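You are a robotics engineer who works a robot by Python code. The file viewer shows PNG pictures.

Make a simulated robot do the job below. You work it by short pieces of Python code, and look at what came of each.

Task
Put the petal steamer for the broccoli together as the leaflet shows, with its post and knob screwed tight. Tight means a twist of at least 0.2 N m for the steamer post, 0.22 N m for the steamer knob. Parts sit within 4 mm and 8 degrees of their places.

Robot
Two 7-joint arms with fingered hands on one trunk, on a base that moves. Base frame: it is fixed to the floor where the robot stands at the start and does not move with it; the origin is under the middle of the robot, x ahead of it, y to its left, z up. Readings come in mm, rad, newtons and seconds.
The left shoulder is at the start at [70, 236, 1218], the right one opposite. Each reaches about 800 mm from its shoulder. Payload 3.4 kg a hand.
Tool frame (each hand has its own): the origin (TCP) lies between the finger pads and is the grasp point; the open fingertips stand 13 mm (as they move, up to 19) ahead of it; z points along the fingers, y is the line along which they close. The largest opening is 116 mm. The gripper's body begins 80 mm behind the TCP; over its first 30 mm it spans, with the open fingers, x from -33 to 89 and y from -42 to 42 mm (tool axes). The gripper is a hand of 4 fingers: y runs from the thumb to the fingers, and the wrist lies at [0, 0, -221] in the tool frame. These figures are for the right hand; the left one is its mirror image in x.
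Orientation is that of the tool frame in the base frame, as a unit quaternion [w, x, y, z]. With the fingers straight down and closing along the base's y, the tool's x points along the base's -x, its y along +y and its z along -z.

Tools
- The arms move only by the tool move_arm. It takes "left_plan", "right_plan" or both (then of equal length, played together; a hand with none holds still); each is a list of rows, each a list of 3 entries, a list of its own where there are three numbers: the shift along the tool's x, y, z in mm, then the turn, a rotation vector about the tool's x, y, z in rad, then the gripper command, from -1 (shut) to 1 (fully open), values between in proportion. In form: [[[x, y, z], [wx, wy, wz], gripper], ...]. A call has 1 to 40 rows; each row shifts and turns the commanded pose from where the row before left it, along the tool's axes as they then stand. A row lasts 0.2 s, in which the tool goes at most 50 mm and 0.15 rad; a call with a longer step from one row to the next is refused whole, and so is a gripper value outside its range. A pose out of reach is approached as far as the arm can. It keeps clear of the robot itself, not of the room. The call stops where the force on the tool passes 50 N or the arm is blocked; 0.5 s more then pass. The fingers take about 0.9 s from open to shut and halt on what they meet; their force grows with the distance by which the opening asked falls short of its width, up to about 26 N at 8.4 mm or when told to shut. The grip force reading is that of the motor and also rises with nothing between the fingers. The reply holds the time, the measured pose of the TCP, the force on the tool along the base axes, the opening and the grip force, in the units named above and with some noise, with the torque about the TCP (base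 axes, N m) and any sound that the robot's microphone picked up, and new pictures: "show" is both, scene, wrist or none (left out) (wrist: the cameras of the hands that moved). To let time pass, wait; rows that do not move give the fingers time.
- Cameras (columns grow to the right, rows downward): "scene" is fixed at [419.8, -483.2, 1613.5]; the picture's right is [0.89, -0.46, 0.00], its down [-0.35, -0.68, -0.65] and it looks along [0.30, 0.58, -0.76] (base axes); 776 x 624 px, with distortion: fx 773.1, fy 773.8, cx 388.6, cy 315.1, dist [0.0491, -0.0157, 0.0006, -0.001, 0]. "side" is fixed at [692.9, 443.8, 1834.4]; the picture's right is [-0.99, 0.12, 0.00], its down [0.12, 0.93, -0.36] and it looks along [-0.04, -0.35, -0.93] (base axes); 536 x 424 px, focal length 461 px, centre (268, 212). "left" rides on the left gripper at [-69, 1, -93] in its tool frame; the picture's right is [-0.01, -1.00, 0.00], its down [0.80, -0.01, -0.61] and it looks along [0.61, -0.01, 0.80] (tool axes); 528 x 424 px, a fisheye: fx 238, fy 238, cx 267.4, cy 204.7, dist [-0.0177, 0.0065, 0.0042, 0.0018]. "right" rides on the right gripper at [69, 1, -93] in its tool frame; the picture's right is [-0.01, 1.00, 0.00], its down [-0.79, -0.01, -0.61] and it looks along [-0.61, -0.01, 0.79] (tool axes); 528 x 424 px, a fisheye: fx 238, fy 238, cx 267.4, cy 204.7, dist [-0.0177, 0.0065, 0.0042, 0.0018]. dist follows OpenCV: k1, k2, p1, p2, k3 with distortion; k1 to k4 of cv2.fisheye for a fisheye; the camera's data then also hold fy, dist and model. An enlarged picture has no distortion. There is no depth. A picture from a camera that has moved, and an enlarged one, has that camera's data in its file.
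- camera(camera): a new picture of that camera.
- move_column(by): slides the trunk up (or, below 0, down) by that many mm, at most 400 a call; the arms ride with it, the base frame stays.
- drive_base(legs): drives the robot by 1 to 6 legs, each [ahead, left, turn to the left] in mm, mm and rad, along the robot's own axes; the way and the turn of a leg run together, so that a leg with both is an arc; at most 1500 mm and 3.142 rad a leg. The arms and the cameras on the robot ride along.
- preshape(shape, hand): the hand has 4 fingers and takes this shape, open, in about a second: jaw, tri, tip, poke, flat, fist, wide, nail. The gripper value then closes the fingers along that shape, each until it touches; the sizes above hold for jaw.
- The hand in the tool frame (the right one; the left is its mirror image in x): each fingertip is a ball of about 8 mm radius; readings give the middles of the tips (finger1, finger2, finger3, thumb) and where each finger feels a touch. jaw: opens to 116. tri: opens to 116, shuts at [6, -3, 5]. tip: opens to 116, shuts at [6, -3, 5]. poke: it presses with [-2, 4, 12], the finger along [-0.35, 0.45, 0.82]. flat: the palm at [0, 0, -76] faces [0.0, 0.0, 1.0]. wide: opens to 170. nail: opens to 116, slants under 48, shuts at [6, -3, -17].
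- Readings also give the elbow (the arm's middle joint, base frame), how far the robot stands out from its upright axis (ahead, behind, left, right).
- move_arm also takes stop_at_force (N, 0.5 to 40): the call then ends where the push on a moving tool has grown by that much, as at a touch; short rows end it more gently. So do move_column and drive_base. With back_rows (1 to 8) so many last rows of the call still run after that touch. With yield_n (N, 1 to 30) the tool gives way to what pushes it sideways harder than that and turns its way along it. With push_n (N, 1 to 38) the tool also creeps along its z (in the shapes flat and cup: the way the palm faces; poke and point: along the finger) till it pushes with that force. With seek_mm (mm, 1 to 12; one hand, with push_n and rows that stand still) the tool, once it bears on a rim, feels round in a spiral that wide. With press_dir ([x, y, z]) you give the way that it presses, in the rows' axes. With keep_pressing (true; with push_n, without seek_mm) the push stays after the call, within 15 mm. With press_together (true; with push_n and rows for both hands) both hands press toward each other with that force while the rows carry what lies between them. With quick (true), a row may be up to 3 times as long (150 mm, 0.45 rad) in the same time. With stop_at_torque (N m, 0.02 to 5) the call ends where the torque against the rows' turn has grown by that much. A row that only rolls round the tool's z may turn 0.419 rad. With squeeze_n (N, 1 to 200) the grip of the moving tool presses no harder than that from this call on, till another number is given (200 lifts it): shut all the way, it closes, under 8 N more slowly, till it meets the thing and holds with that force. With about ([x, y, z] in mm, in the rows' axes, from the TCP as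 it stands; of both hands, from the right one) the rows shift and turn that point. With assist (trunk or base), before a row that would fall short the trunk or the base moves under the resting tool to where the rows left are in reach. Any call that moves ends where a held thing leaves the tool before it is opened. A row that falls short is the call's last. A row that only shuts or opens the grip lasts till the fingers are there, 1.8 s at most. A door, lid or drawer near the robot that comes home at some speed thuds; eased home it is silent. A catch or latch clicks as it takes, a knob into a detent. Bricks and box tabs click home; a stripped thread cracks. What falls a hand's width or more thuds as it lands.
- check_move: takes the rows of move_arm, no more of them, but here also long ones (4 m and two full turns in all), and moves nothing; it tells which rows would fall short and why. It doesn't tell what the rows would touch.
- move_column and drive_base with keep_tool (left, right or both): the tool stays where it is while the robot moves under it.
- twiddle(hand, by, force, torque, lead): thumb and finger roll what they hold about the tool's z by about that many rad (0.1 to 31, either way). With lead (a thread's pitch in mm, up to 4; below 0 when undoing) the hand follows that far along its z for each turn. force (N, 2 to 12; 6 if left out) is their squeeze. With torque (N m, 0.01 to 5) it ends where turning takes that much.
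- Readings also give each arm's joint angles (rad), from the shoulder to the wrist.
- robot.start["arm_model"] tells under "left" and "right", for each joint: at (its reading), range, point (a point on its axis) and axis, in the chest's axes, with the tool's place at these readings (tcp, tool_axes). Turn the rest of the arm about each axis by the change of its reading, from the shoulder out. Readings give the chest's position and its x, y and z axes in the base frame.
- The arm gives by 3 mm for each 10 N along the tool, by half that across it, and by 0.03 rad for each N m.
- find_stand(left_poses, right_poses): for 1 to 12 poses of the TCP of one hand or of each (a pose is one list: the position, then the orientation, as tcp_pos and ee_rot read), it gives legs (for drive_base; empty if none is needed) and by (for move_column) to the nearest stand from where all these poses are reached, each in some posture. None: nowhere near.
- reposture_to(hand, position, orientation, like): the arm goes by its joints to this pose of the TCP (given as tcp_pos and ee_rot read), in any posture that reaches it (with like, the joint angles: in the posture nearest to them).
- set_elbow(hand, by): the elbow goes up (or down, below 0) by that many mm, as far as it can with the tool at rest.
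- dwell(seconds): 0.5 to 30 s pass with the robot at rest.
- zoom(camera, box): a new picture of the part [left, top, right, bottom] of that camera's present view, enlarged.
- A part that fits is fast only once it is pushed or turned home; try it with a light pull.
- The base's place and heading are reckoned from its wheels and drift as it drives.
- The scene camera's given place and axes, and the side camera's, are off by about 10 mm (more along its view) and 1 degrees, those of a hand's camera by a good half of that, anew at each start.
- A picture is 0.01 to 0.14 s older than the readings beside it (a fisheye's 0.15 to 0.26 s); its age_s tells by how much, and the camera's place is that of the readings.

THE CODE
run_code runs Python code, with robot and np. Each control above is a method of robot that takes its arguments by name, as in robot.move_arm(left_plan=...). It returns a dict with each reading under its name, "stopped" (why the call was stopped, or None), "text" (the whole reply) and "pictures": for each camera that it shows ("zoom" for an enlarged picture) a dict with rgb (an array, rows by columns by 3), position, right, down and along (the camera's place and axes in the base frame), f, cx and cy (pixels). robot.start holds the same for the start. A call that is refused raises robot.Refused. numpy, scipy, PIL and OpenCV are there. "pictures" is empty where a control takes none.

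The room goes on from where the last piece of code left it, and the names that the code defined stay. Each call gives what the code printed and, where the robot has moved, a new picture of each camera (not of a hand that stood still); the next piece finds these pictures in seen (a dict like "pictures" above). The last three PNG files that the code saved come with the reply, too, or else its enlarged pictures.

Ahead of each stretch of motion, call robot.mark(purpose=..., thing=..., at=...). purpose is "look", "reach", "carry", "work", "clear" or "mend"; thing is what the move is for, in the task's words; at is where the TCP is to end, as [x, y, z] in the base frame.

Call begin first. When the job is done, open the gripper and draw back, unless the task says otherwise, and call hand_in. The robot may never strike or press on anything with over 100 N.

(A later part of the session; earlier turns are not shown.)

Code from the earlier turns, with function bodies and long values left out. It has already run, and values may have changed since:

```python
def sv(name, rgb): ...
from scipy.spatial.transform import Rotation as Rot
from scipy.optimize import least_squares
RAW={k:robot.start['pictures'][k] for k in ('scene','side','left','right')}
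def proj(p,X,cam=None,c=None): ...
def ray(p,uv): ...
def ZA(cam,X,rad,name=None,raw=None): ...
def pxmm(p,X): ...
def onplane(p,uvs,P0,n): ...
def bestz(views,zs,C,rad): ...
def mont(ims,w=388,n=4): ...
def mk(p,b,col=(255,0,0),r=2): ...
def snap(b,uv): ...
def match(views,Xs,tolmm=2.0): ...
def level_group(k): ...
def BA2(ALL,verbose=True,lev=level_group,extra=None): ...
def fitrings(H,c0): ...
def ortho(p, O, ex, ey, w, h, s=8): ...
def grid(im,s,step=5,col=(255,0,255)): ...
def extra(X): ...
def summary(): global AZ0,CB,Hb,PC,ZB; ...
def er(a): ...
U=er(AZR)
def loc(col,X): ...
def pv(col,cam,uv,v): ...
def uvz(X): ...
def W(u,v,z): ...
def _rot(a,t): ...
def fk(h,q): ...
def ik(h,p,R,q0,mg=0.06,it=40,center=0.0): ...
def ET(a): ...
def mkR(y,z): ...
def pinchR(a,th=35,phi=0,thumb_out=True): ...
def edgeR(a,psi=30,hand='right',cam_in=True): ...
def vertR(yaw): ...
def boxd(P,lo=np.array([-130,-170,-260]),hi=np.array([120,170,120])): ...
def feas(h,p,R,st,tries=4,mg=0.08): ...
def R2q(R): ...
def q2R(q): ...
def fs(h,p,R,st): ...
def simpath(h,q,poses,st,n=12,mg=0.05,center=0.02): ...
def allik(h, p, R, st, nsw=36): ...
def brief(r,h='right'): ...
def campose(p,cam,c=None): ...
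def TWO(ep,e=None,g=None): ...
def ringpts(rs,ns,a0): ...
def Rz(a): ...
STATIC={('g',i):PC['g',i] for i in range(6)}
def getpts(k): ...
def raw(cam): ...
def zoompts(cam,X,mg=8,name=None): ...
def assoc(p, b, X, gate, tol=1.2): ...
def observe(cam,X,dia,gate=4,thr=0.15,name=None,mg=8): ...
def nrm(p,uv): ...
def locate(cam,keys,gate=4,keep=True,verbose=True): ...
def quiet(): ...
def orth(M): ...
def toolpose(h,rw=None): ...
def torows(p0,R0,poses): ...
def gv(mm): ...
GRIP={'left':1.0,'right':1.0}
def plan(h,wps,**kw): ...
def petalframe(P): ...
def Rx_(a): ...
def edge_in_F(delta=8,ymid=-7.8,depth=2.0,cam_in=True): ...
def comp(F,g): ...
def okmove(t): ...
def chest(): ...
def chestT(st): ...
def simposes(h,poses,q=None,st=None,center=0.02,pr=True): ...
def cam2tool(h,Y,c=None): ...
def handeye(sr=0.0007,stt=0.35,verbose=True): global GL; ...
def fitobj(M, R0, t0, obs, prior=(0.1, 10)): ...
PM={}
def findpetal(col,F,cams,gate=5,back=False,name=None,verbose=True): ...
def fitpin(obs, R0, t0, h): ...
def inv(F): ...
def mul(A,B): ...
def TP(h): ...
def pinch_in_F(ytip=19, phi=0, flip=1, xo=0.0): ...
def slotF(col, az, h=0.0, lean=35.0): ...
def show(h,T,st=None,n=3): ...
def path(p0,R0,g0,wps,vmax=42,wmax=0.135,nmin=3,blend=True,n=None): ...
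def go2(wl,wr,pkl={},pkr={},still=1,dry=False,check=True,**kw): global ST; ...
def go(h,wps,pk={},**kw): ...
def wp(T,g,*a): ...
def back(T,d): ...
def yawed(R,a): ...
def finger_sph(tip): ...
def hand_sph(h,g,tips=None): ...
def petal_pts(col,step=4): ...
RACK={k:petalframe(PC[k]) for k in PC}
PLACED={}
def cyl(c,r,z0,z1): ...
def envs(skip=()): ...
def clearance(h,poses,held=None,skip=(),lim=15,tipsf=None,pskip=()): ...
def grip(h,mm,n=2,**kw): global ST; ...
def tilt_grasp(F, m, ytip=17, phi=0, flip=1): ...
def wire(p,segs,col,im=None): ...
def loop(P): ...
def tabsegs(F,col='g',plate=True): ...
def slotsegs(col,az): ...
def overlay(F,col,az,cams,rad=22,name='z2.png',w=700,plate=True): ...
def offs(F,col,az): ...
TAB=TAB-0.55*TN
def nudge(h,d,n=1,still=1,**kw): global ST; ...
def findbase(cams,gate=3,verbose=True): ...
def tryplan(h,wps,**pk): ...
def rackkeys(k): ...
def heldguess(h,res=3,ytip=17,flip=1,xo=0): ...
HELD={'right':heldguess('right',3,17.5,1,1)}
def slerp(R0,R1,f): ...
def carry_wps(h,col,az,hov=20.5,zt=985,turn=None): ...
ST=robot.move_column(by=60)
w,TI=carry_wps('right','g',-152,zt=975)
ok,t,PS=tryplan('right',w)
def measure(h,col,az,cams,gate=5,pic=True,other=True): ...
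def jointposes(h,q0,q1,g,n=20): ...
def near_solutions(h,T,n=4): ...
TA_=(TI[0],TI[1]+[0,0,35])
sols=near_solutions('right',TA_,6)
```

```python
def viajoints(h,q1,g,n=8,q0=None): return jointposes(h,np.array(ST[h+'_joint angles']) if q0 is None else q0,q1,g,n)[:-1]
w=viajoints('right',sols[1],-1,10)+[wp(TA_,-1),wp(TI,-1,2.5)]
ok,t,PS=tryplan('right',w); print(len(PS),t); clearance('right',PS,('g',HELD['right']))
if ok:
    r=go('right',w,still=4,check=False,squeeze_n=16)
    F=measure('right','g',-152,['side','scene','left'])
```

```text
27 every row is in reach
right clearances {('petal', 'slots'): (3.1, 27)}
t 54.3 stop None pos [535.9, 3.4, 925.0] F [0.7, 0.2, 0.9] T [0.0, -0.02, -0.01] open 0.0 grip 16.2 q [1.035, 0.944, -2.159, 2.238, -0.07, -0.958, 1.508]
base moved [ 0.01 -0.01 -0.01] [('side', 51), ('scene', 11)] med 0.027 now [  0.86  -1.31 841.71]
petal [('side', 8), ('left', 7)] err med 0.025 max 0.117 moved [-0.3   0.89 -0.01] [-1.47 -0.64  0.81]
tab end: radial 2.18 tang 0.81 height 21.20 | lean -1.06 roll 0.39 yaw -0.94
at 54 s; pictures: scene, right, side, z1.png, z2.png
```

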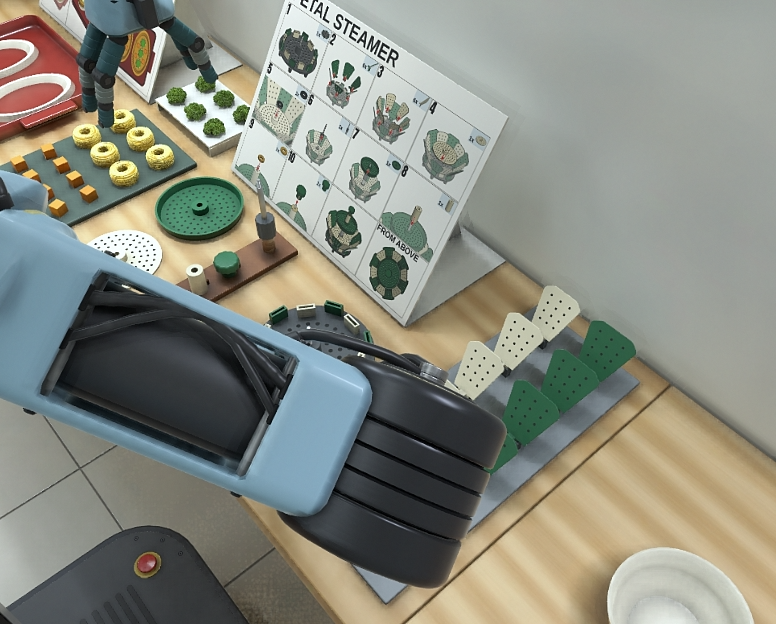

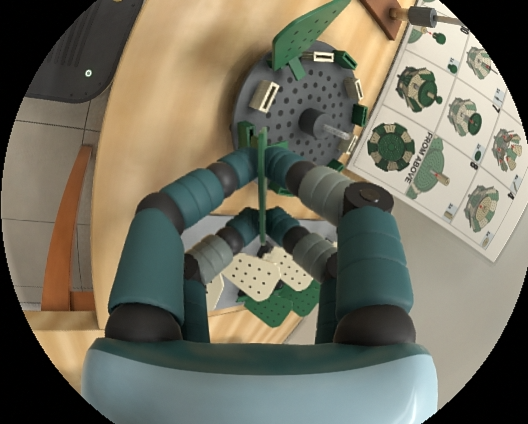

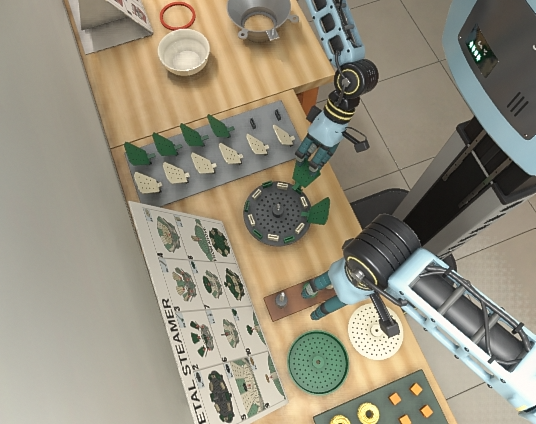

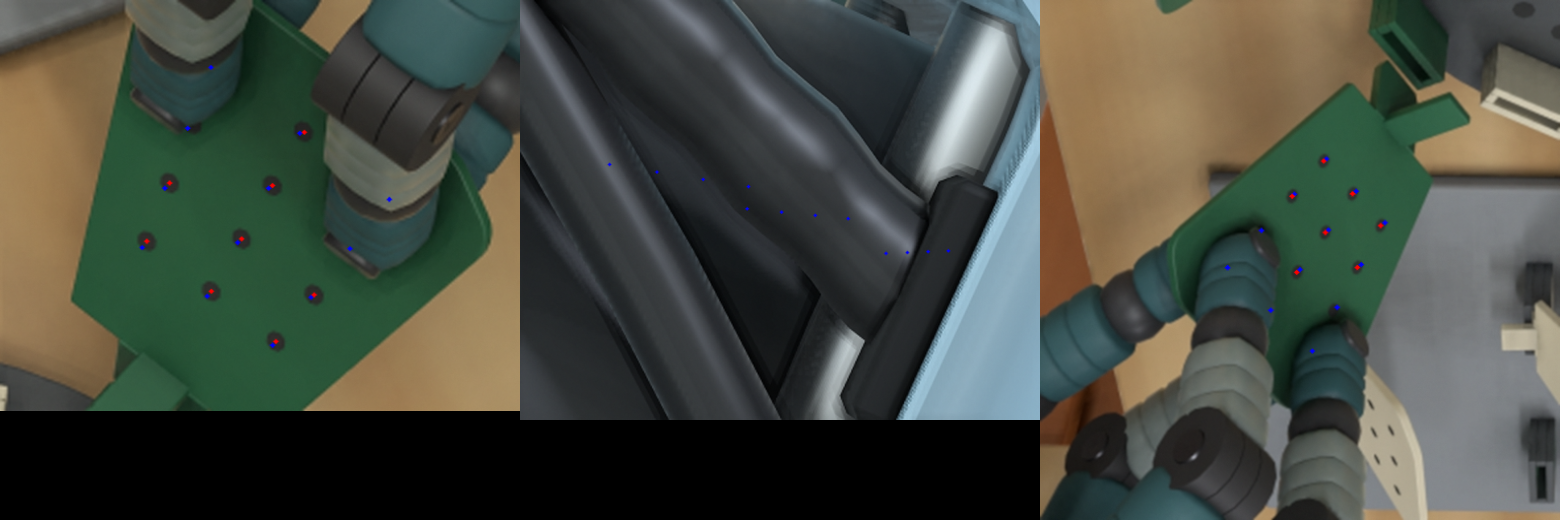

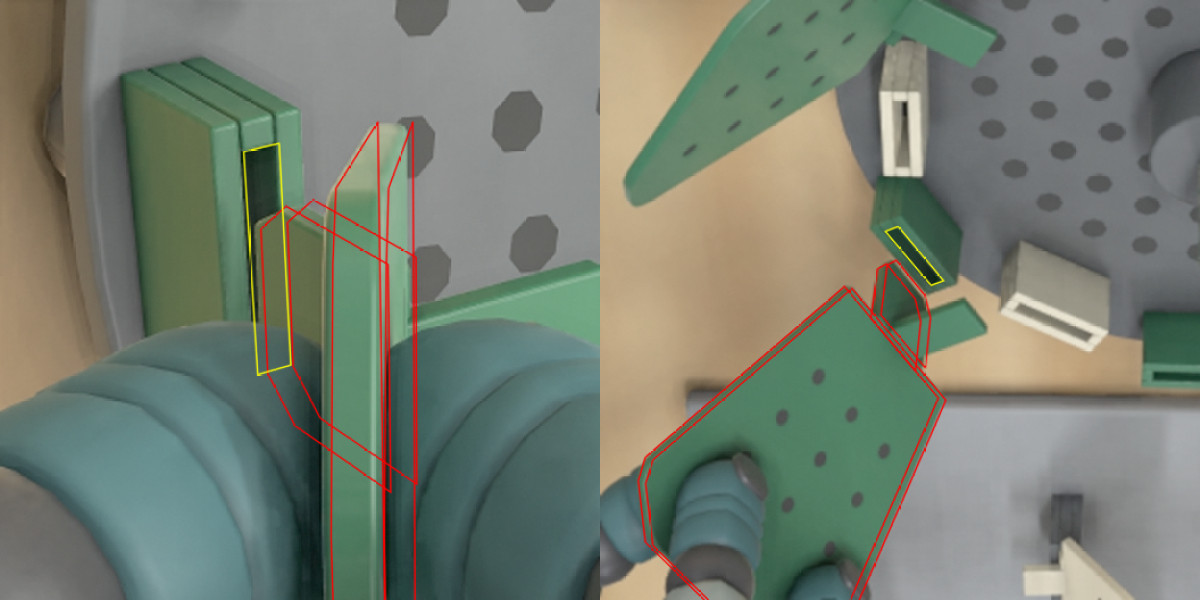

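```python
def findpetal(col,F,cams,gate=5,name=None,verbose=True,dz=None,prior=(0.1,10)):
    obs=[]; M=PM[col]; ims=[]
    for cam in cams:
        R,t=F; front=(campose(RAW[cam],cam)[1]-t)@R[:,2]<0
        Mm=M if front else M+[0,0,2.9]
        o=observe(cam,Mm@R.T+t,3.6,gate,thr=0.13)
        if o is not None: ims.append(mk(mk(o[0],proj(o[0],Mm@R.T+t),(0,0,255)),o[2]))
        if o is not None and len(o[1])>=3: obs.append((o[0],o[1]+(0 if front else 12),o[2]))
    if name: sv(name,mont(ims,400,len(ims)))
    if not obs: print('petal not found'); return None
    global LASTOBS; LASTOBS=obs
    return refit(col,F,prior=prior,verbose=verbose)
def refit(col,F,cons=(),prior=(0.1,10),verbose=True):
    # cons: (point in the petal frame, direction in the world, shift along it from F, sigma)
    M=np.vstack([PM[col],PM[col]+[0,0,2.9]]); R0,t0=F
    def res(v):
        R=Rot.from_rotvec(v[:3]).as_matrix()@R0; X=M@R.T+t0+v[3:]; out=[]
        for p,i,uv in LASTOBS:
            Rc,tc=campose(p,p['cam']); Y=(X[i]-tc)@Rc; rr=np.linalg.norm(Y,axis=1)[:,None]; out.append(((Y/rr-nrm(p,uv))*rr/0.06).ravel())
        for P,d,s_,sg in cons: out.append([(((R-R0)@P+v[3:])@d-s_)/sg]*4)
        return np.concatenate(out+[v[:3]/prior[0],v[3:]/prior[1]])
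    s=least_squares(res,np.zeros(6),loss='soft_l1',x_scale=[.01]*3+[1]*3); R=Rot.from_rotvec(s.x[:3]).as_matrix()@R0; t=t0+s.x[3:]
    n=sum(len(o[1]) for o in LASTOBS); e=np.linalg.norm(s.fun[:3*n].reshape(-1,3),axis=1)*0.06
    if verbose: print('petal',[(o[0]['cam'],len(o[1])) for o in LASTOBS],'err med %.3f max %.3f'%(np.median(e),e.max()),'moved',(R0.T@(t-t0)).round(2),np.degrees(Rot.from_matrix(R0.T@R).as_rotvec()).round(2))
    return R,t
def owncorr(col,F,dtab,dtop=None):
    c=[(TAB,F[0][:,2],dtab,0.05)]+([(np.array([0,25,1.4]),F[0][:,2],dtop,0.05)] if dtop is not None else [])
    return refit(col,F,c)
def lineup(h,col,az,F,hov=17.3):
    HELD[h]=mul(inv(TP(h)),F); TI=mul(slotF(col,az,hov),inv(HELD[h]))
    return go(h,[wp(TI,GRIP[h])],pk=dict(nmin=2),still=4,check=False)
F=findpetal('g',F,['side','left'],gate=2); F=owncorr('g',F,0.35,0.3); offs(F,'g',-152)
r=lineup('right','g',-152,F)
F=measure('right','g',-152,['side','left'],gate=2); offs(mul(TP('right'),HELD['right']),'g',-152)
overlay(mul(TP('right'),HELD['right']),'g',-152,['right','left'],w=600)
```

```text
petal [('side', 7), ('left', 7)] err med 0.046 max 0.186 moved [ 0.08 -0.02 -0.02] [-0.14 -0.14 -0.07]
petal [('side', 7), ('left', 7)] err med 0.116 max 0.206 moved [ 0.15 -0.12  0.3 ] [-0.04  0.09  0.08]
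tab end: radial 2.48 tang 1.03 height 20.87 | lean -1.24 roll 0.37 yaw -0.99
t 55.6 stop None pos [536.6, 4.6, 921.7] F [0.3, -0.1, -0.1] T [0.04, 0.02, 0.03] open 0.0 grip 16.2 q [1.025, 0.949, -2.159, 2.218, -0.103, -0.923, 1.513]
base moved [ 0. -0. -0.] [('side', 50), ('scene', 13)] med 0.029 now [  0.86  -1.31 841.71]
petal [('side', 8), ('left', 7)] err med 0.023 max 0.091 moved [-0.05  0.   -0.15] [ 0.02 -0.06 -0.07]
tab end: radial -0.19 tang -0.11 height 17.97 | lean -0.34 roll -0.07 yaw 0.00
tab end: radial -0.06 tang 0.00 height 17.88 | lean -0.36 roll 0.02 yaw 0.01
at 56 s; pictures: scene, right, side, z1.png, z2.png
```

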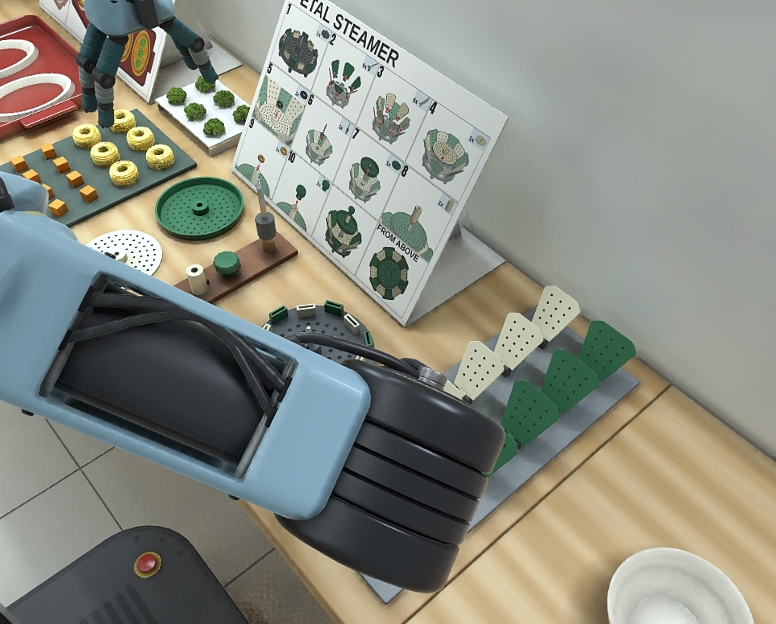

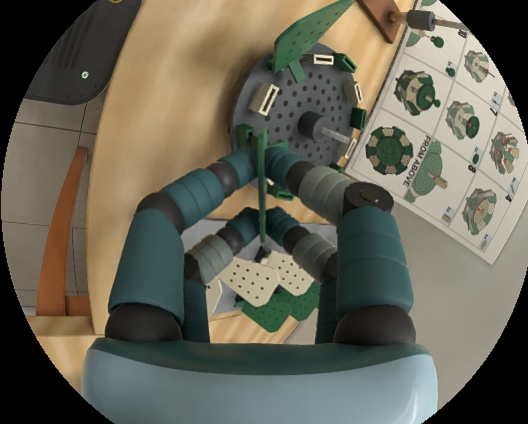

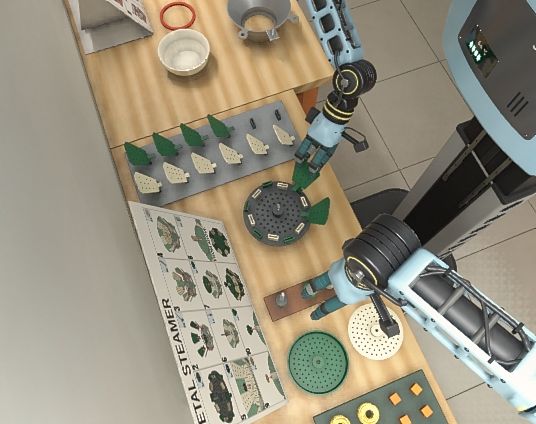

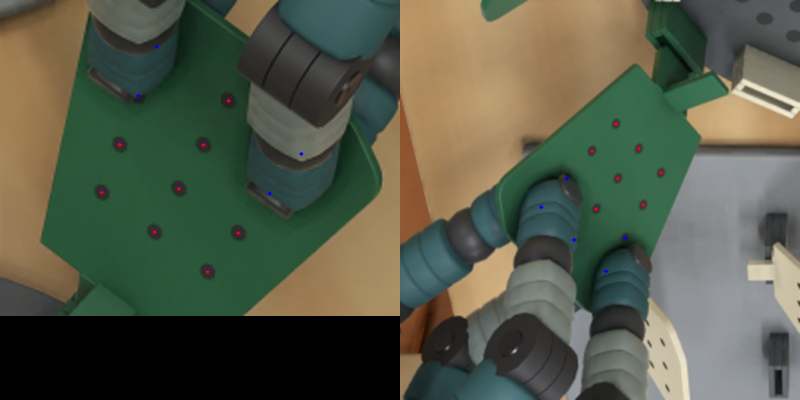

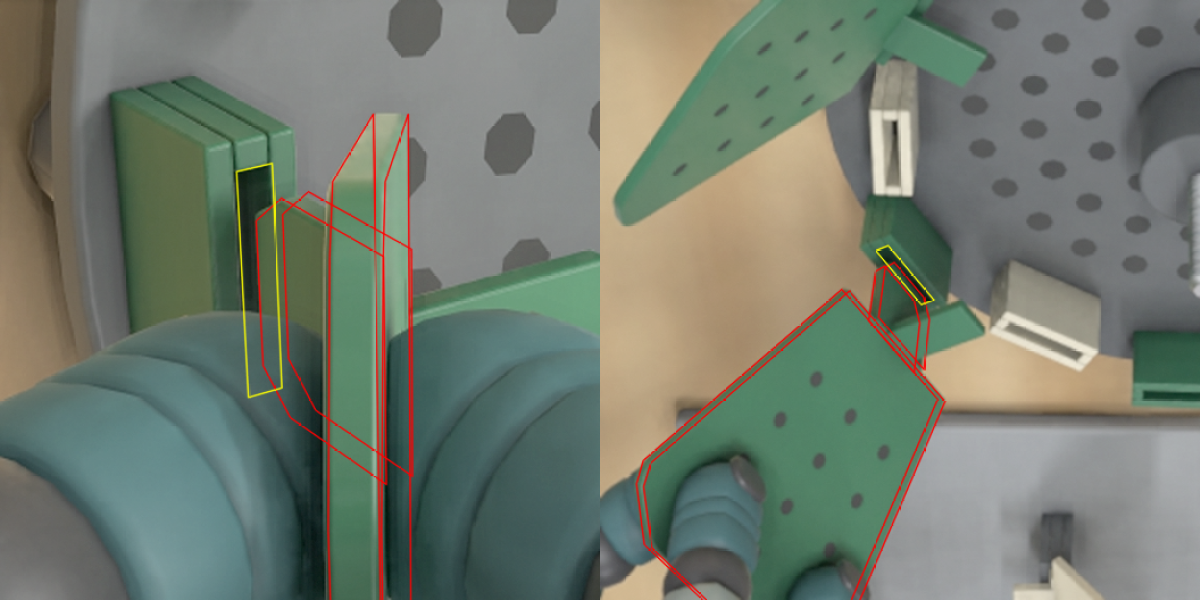

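```python
def lower(h,col,az,F=None,left=0.7):
    F=F or mul(TP(h),HELD[h]); d=offs(F,col,az)
    robot.mark(purpose="carry", thing={'g':'green','c':'cream'}[col]+" petal", at=[float(x) for x in TP(h)[1]-[0,0,d[2]]])
    R=TP(h)[0]; global ST
    dz=[0.8,1.2,1.5]; rest=d[2]-left-sum(dz); dz+=[rest/5]*5
    rows=[[[float(x) for x in R.T@np.array([-d[0]*(i==0),-d[1]*(i==0),-z])],[0,0,0],GRIP[h]] for i,z in enumerate(dz)]+[[[0,0,0],[0,0,0],GRIP[h]]]*3
    r=robot.move_arm(**{h+'_plan':rows},stop_at_force=2.5); ST=r; brief(r,h); raw(h); print('mean force',r.get(h+'_mean force')); return r
r=lower('right','g',-152)
F=measure('right','g',-152,['side','left'],gate=3,pic=False); quiet()
```

```text
tab end: radial -0.06 tang 0.00 height 17.88 | lean -0.36 roll 0.02 yaw 0.01
t 58.0 stop None pos [536.6, 4.2, 904.2] F [-0.9, -0.3, -0.3] T [-0.04, 0.04, 0.01] open 0.0 grip 16.8 q [0.979, 0.92, -2.15, 2.154, -0.141, -0.901, 1.539]
mean force [0.25, -0.05, -0.11]
base moved [ 0. -0. -0.] [('side', 50), ('scene', 17)] med 0.031 now [  0.86  -1.31 841.71]
petal [('side', 8), ('left', 7)] err med 0.030 max 0.091 moved [-0.04  0.16 -0.2 ] [ 0.11 -0.06 -0.03]
tab end: radial 0.14 tang 0.02 height 0.26 | lean -0.23 roll -0.06 yaw -0.03
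at 58 s; pictures: scene, right, side
```

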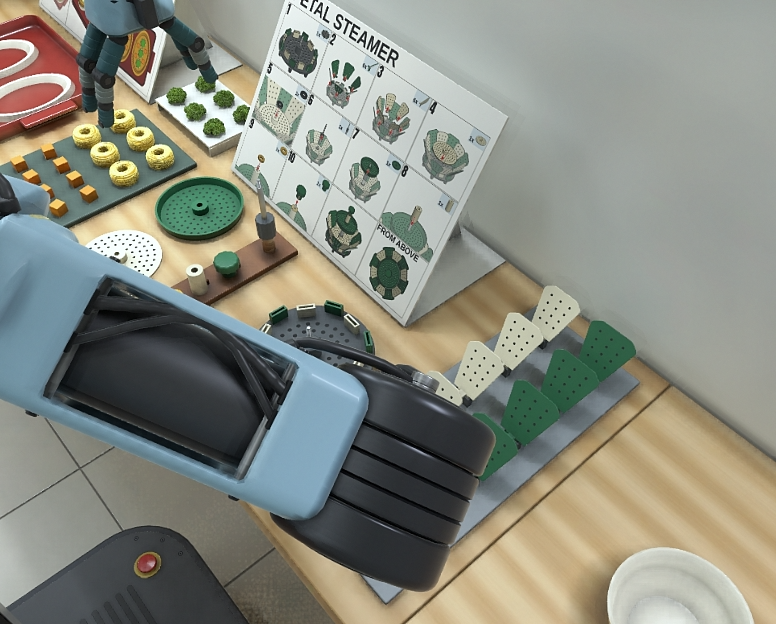

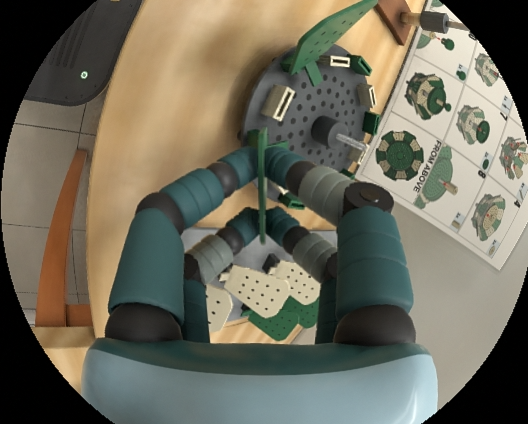

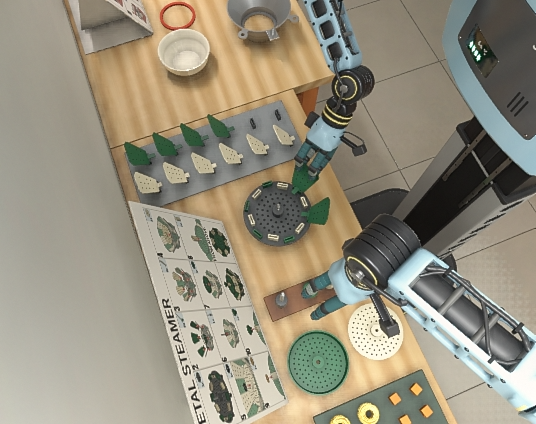

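```python
def release_to(h,col,az,T,op,zt=965,dry=False,extra=()):
    T0=TP(h); g=gv(op); pre=back(T,42)
    w=[(T0[1],T0[0],gv(18),7),wp(back(T0,26),gv(18),2)]+list(extra)
    if not extra:
        a=back(T0,26); b=back(T,70)
        for f in (0.35,0.7):
            p=a[1]+(b[1]-a[1])*f; p[2]=max(p[2],zt); w.append((p,slerp(T0[0],T[0],f),g))
    w+=[wp(back(T,62),g),wp(pre,g,1.5)]
    return w
def run_release(h,col,az,w,thing,at,dry=False):
    global ST
    PLACED[col,az]=slotF(col,az,0,36.8)
    T0=TP(h); poses=path(T0[1],T0[0],gv(18),w[1:]); rows=[[[0,0,0],[0,0,0],gv(18)]]*2+torows(T0[1],T0[0],poses); rows+=[[[0,0,0],[0,0,0],rows[-1][2]]]*3
    t=robot.check_move(**{h+'_plan':rows})['text']; print(len(rows),t.split('\n')[0][:220]); c=clearance(h,poses,tipsf=TIPSF[h])
    if dry or not okmove(t) or (c and min(v[0] for v in c.values())<1.5): return None
    robot.mark(purpose="clear", thing={'g':'green','c':'cream'}[col]+" petal", at=[float(x) for x in poses[2][0]])
    r=robot.move_arm(**{h+'_plan':rows[:2]})
    robot.mark(purpose="reach", thing=thing, at=[float(x) for x in at])
    r=robot.move_arm(**{h+'_plan':rows[2:]}); GRIP[h]=rows[-1][2]; ST=r; brief(r,h); raw(h); return r
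TIPSF={'left':None,'right':None}
def checkplaced(cams=('side','left')):
    raw('side'); raw('scene'); findbase(['side','scene'])
    for c in cams:
        if c in ('left','right'): locate(c,['b']+[k for k in STATIC if k in ('d','t')],4,keep=False,verbose=False)
    for (col,az) in PLACED:
        PLACED[col,az]=slotF(col,az,0,36.8)
        F=findpetal(col,PLACED[col,az],cams,gate=3,verbose=False,prior=(0.03,1.5))
        if F is not None: print(col,az,[(o[0]['cam'],len(o[1])) for o in LASTOBS],end=' '); offs(F,col,az)
TG=tilt_grasp(RACK['g',2],25,ytip=16,flip=-1); show('right',TG)
w=release_to('right','g',-152,TG,26)
r=run_release('right','g',-152,w,'green petal',TG[1])
if r: checkplaced()
quiet()
```

```text
right 0.82 [ 1.11  0.68 -1.74  0.98  1.58 -1.19  0.31] [-136. -307. 1272.] 264
    right 0.39 [ 0.54  0.42 -0.41  0.98  0.58 -1.62  0.08] [-185. -257. 1174.] 194
    right 0.29 [ 0.59 -0.11  0.58  0.98 -0.48 -1.64 -0.4 ] [-166. -141. 1165.] 129
    right 0.1 [ 1.39  0.56 -2.37  0.98 -1.04  0.96 -2.9 ] [-104. -285. 1316.] 266
16 every row is in reach
right clearances {('hand', ('placed', 'g', -152)): (4.9, 1)}
t 62.3 stop None pos [741.2, -147.4, 930.9] F [0.1, 0.4, 0.2] T [-0.02, 0.03, 0.0] open 27.8 grip 0.1 q [1.316, 0.74, -1.958, 1.141, 1.719, -1.169, 0.374]
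base moved [-0.01  0.01  0.02] [('side', 50), ('scene', 8)] med 0.023 now [  0.85  -1.31 841.71]
g 148 [('side', 12), ('left', 12)] tab end: radial -0.28 tang 0.02 height 0.31 | lean 1.83 roll -0.04 yaw -0.06
g -152 [('side', 12), ('left', 12)] tab end: radial -0.36 tang -0.35 height -0.10 | lean 1.82 roll -0.07 yaw -0.09
at 62 s; pictures: scene, right, side
```

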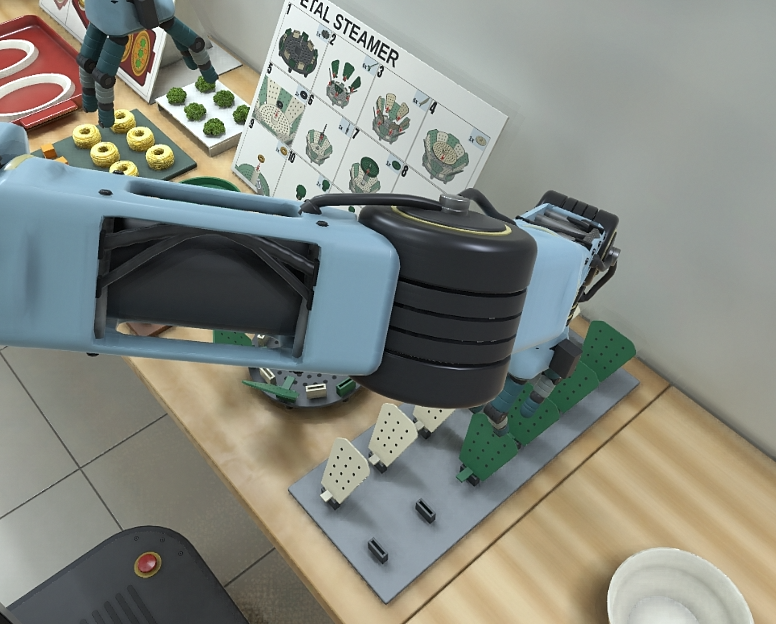

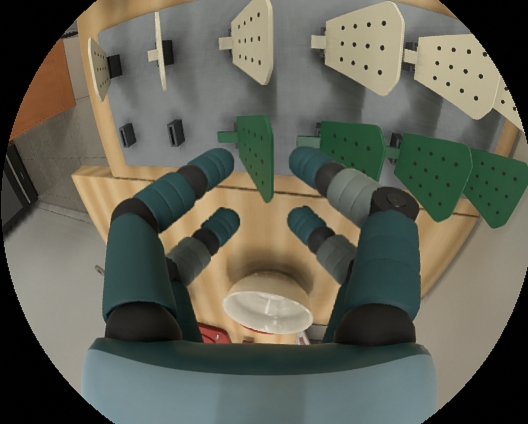

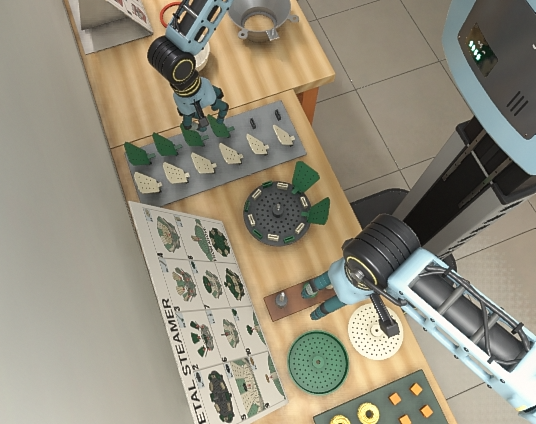

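```python
def pick(h,k,T,op,sq=8,pic=True):
    keys=[q for q in STATIC if isinstance(q,tuple) and abs(q[1]-k[1])<=2]
    try: locate(h,keys+['b'],4)
    except Exception as e: print('no fix',e)
    T=(T[0],T[1]-RACK[k][0][:,2]*1.3)
    robot.mark(purpose="reach", thing={'g':'green','c':'cream'}[k[0]]+" petal", at=[float(x) for x in T[1]])
    w=[wp(back(T,22),gv(op)),wp(T,gv(op))]; PS=plan(h,w,vmax=16)[1]; c=clearance(h,PS,tipsf=TIPSF[h])
    r=go(h,w,pk=dict(vmax=16),still=2)
    try:
        locate(h,keys+['b'],4,keep=False); e=T[0].T@(TP(h)[1]-T[1]); print('tool error',e)
    except Exception as ex: print('no fix',ex); e=np.zeros(3)
    if np.abs(e).max()>3: print('not closed'); return None
    r=grip(h,0,n=2,squeeze_n=sq); print(r.get(h+'_mean force'))
    if pic: ZA(h,RACK[k][1],45,'z1.png')
    return r
r=pick('right',('g',2),TG,26)
```

```text
locate right {('g', 2): 12, ('g', 3): 8, ('g', 4): 12, ('c', 0): 0, ('c', 1): 0, ('c', 2): 8, ('c', 3): 12, ('c', 4): 11, 'b': 0} med 0.036 max 0.15 rot [ 0.1  1.8 -0.1] shift [ 1.72 -0.74  0.34] at pts [-1.94  0.61 -0.37]
right clearances {('hand', ('rack', 'g', 2)): (6.9, 3)}
t 64.2 stop None pos [733.4, -154.0, 886.5] F [0.0, 1.0, 0.4] T [-0.01, -0.03, 0.0] open 27.8 grip 0.0 q [1.234, 0.677, -1.995, 1.028, 1.751, -1.087, 0.325]
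locate right {('g', 2): 11, ('g', 3): 0, ('g', 4): 12, ('c', 0): 9, ('c', 1): 0, ('c', 2): 0, ('c', 3): 11, ('c', 4): 6, 'b': 0} med 0.158 max 1.02 rot [ 1.6 -9.2 -9.4] shift [1.5  0.04 1.4 ] at pts [-0.1   0.06 -1.27]
tool error [-2.04   0.217  0.211]
t 66.4 stop None pos [732.9, -154.4, 886.5] F [-2.3, -0.9, -1.0] T [-0.03, 0.08, 0.0] open 3.5 grip 7.9 q [1.232, 0.677, -1.995, 1.026, 1.752, -1.089, 0.323]
[[19.2, 10.2, 3.1], [-19.1, 9.2, 4.1], [-19.5, -6.9, 4.2], [18.1, -7.2, 3.6]] [[19.1, 4.6, 0.1], [-18.3, 3.4, 2.6], [-19.0, -0.6, 5.8], [18.8, -0.6, 5.9]]
[-0.34, -0.26, 0.22]
at 66 s; pictures: scene, right, side, z1.png
```

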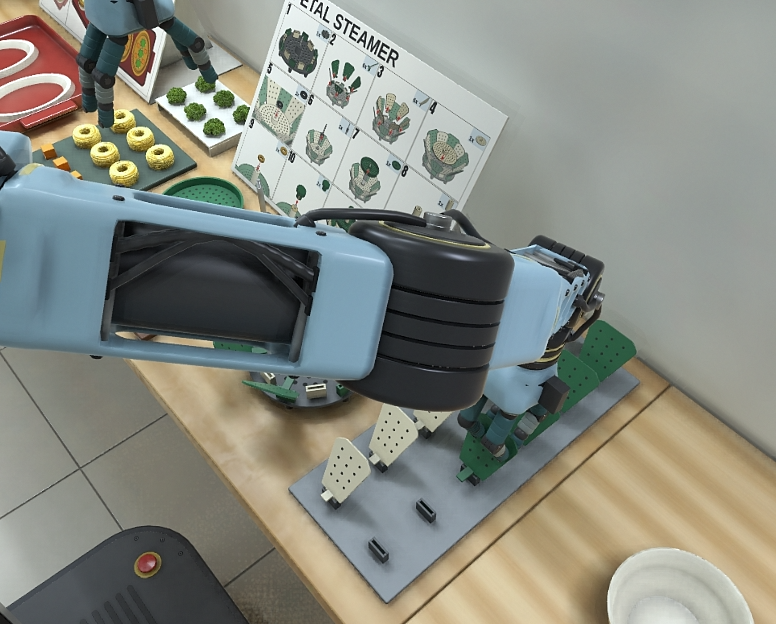

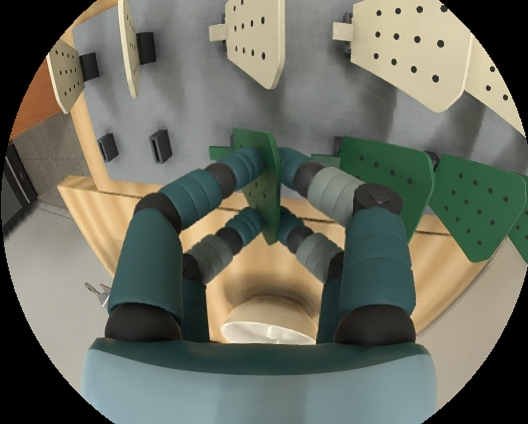

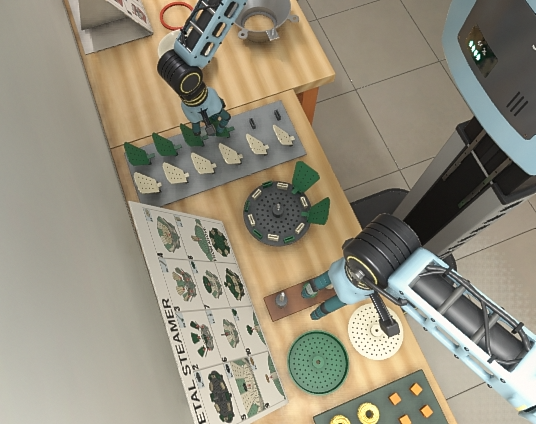

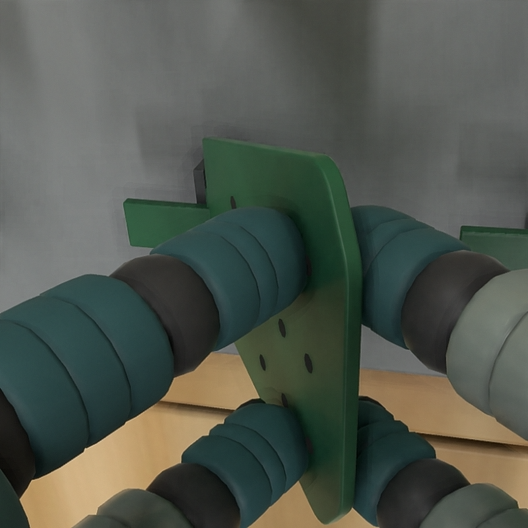

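```python
_locate=locate
def locate(cam,keys,gate=4,keep=True,verbose=True):
    t=campose(raw(cam),cam)[1]
    keys=[k for k in keys if not isinstance(k,tuple) or (lambda d:d@RACK[k][0][:,2]/np.linalg.norm(d))(RACK[k][1]-t)>0.15]
    return _locate(cam,keys,gate,keep,verbose)
def liftout(h,k,dz=55,du=0):
    FR=RACK.pop(k); STATIC.pop(k); p_,R_=toolpose(h)
    robot.mark(purpose="carry", thing={'g':'green','c':'cream'}[k[0]]+" petal", at=[float(x) for x in p_+[0,0,dz]])
    r=go(h,[(p_+[0,0,20],R_,-1,6),(p_+[0,0,dz]+U*du,R_,-1,2)],still=0); print(r[h+'_fingertips'],r.get(h+'_touch'))
    return r
def holding(r,h): return r is not None and r['stopped'] is None and r[h+'_grasp_force']>5 and r.get(h+'_touch') and len(r[h+'_touch'])>=2
r=liftout('right',('g',2)); ZA('right',TP('right')[1]+TP('right')[0][:,2]*20,45,'z3.png')
if holding(r,'right'):
    HELD={'right':heldguess('right',2,16.5,-1,0)}
    w,TI=carry_wps('right','g',-92,hov=22); ok,t,PS=tryplan('right',w); print(len(PS),t); c=clearance('right',PS,('g',HELD['right']))
    if ok and min(v[0] for v in c.values())>2:
        robot.mark(purpose="carry", thing="green petal", at=[float(x) for x in TI[1]])
        r=go('right',w,still=4,check=False,squeeze_n=16)
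        F=measure('right','g',-92,['side','left'])
```

```text
t 68.3 stop None pos [734.8, -152.6, 939.8] F [0.6, -0.1, 0.3] T [-0.01, 0.01, 0.0] open 2.2 grip 8.4 q [1.382, 0.785, -2.021, 1.223, 1.738, -1.166, 0.4]
[[19.2, 10.2, 3.1], [-18.7, 7.2, 4.2], [-19.5, -6.9, 4.2], [18.9, -5.0, 2.3]] [[18.8, 4.5, 1.7], [-17.5, 2.5, 3.0], [-19.1, -2.0, 3.8], [17.7, 1.4, 3.8]]
16 every row is in reach
right clearances {('petal', 'slots'): (4.6, 16)}
t 72.4 stop None pos [633.6, -26.0, 924.6] F [-0.9, 1.0, 0.0] T [0.01, 0.0, -0.03] open 2.2 grip 15.6 q [1.25, 1.009, -2.028, 1.695, 1.974, -0.543, 1.878]
base moved [-0.  0. -0.] [('side', 50)] med 0.019 now [  0.85  -1.3  841.71]
petal [('side', 8), ('left', 8)] err med 0.320 max 0.377 moved [2.91 2.82 1.32] [-1.06 -2.28  0.43]
tab end: radial 3.82 tang 2.58 height 22.46 | lean -1.17 roll -0.88 yaw -2.44
at 72 s; pictures: scene, right, side, z3.png, z1.png, z2.png
```

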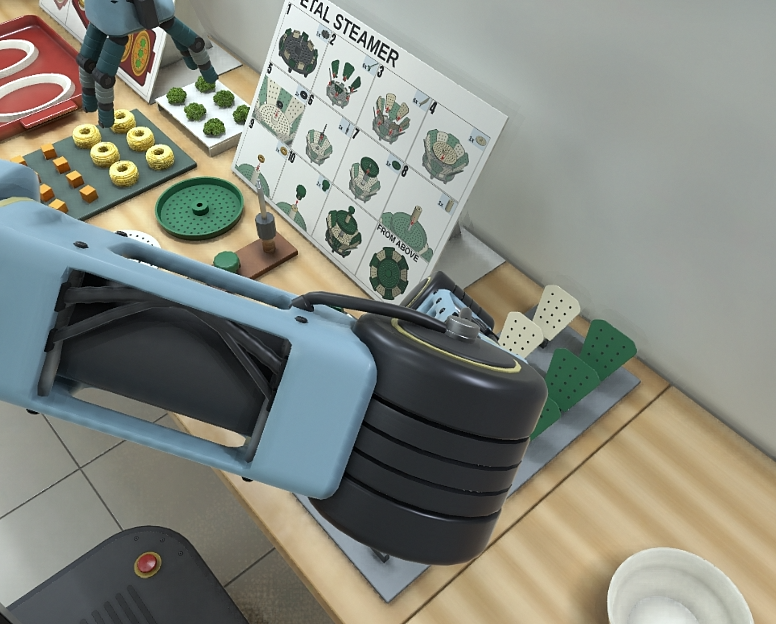

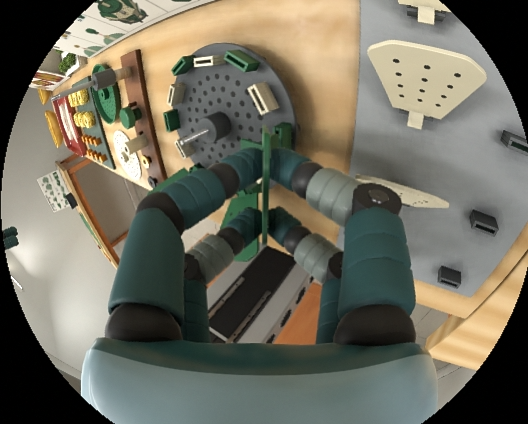

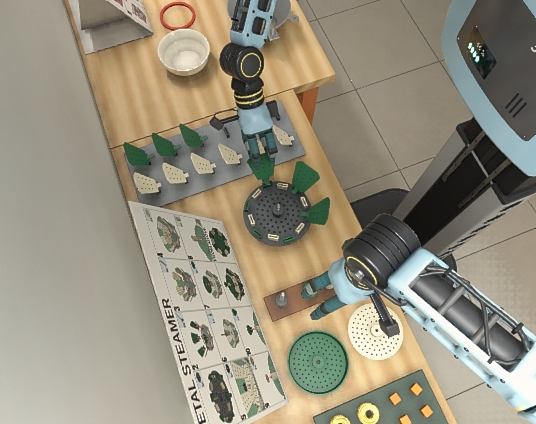

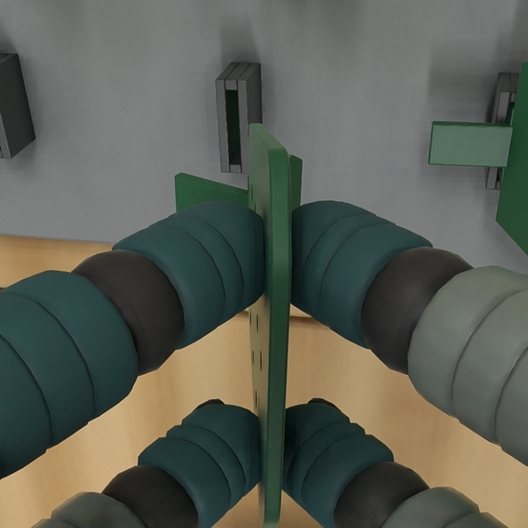

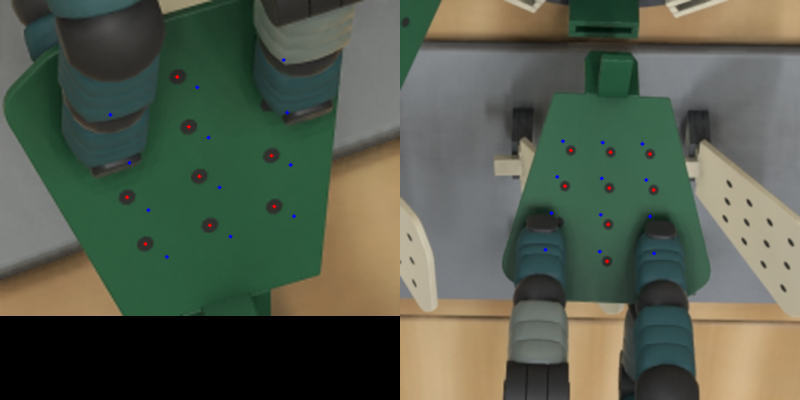

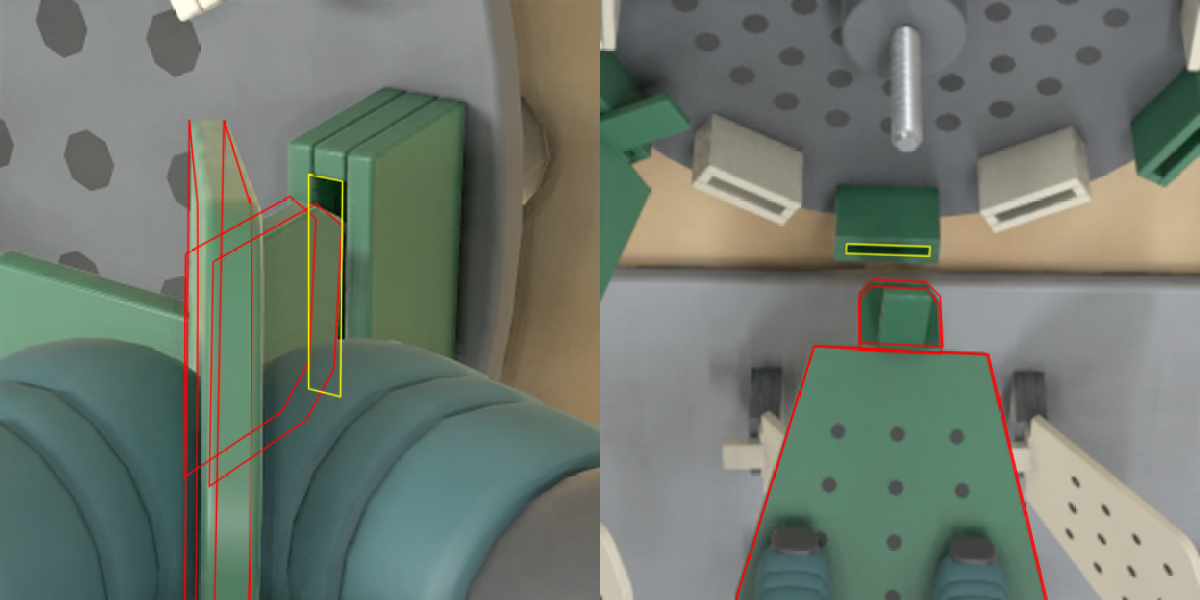

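```python
locate('left',['b','d','t',('c',2),('c',3),('g',3)],3,keep=False); raw('side')
F=findpetal('g',F,['side','left'],gate=2); offs(F,'g',-92)
locate('left',['b'],3,keep=False)
F2=findpetal('g',F,['side','left'],gate=2); offs(F2,'g',-92)
quiet()
```

```text
locate left {'b': 45, 'd': 82, 't': 83, ('c', 2): 12, ('c', 3): 12, ('g', 3): 12} med 0.085 max 1.26 rot [0.3 2.5 2.9] shift [-2.05 -1.54  0.32] at pts [ 0.86  1.14 -0.32]
petal [('side', 8), ('left', 8)] err med 0.465 max 0.646 moved [-0.02 -0.01  0.01] [-0.    0.04  0.04]
tab end: radial 3.83 tang 2.60 height 22.44 | lean -1.18 roll -0.83 yaw -2.43
locate left {'b': 45} med 0.025 max 0.23 rot [-0.7  1.4  0.4] shift [-1.46 -0.81  0.26] at pts [ 0.78  0.89 -0.5 ]
petal [('side', 8), ('left', 8)] err med 0.118 max 0.219 moved [ 0.07  0.11 -0.16] [ 0.05 -0.19 -0.13]
tab end: radial 3.71 tang 2.53 height 22.63 | lean -1.13 roll -1.05 yaw -2.52
at 72 s; pictures: none, as the robot has not moved
```

```python
def measure(h,col,az,cams,gate=5,pic=True,F0=None):
    o='left' if h=='right' else 'right'
    raw('side'); raw('scene'); findbase(['side','scene'])
    locate(h,['b'],4,keep=False,verbose=False)
    if o in cams: locate(o,['b'],4,keep=False,verbose=False)
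    Fp=mul(TP(h),HELD[h]); print('by hand camera:',end=' '); offs(Fp,col,az)
    F=findpetal(col,Fp,cams,gate=gate,name='z1.png' if pic else None)
    if F is not None:
        offs(F,col,az)
        if pic: overlay(F,col,az,[h]+[c for c in cams if c==o],w=600)
    return F
r=lineup('right','g',-92,F2)
F=measure('right','g',-92,['side','left'],gate=2)
```

```text
t 73.7 stop None pos [631.3, -25.8, 919.4] F [-0.8, 0.1, 1.2] T [-0.01, 0.02, -0.01] open 2.5 grip 15.9 q [1.204, 1.002, -1.995, 1.669, 2.014, -0.548, 1.775]
base moved [ 0. -0. -0.] [('side', 50)] med 0.018 now [  0.85  -1.3  841.71]
by hand camera: tab end: radial -0.37 tang -0.43 height 17.16 | lean 0.04 roll -0.05 yaw -0.00
petal [('side', 7), ('left', 8)] err med 0.030 max 0.044 moved [-0.1  -0.07  0.21] [ 0.14  0.12 -0.14]
tab end: radial -0.35 tang -0.63 height 17.03 | lean 0.19 roll -0.10 yaw 0.18
at 74 s; pictures: scene, right, side, z1.png, z2.png
```

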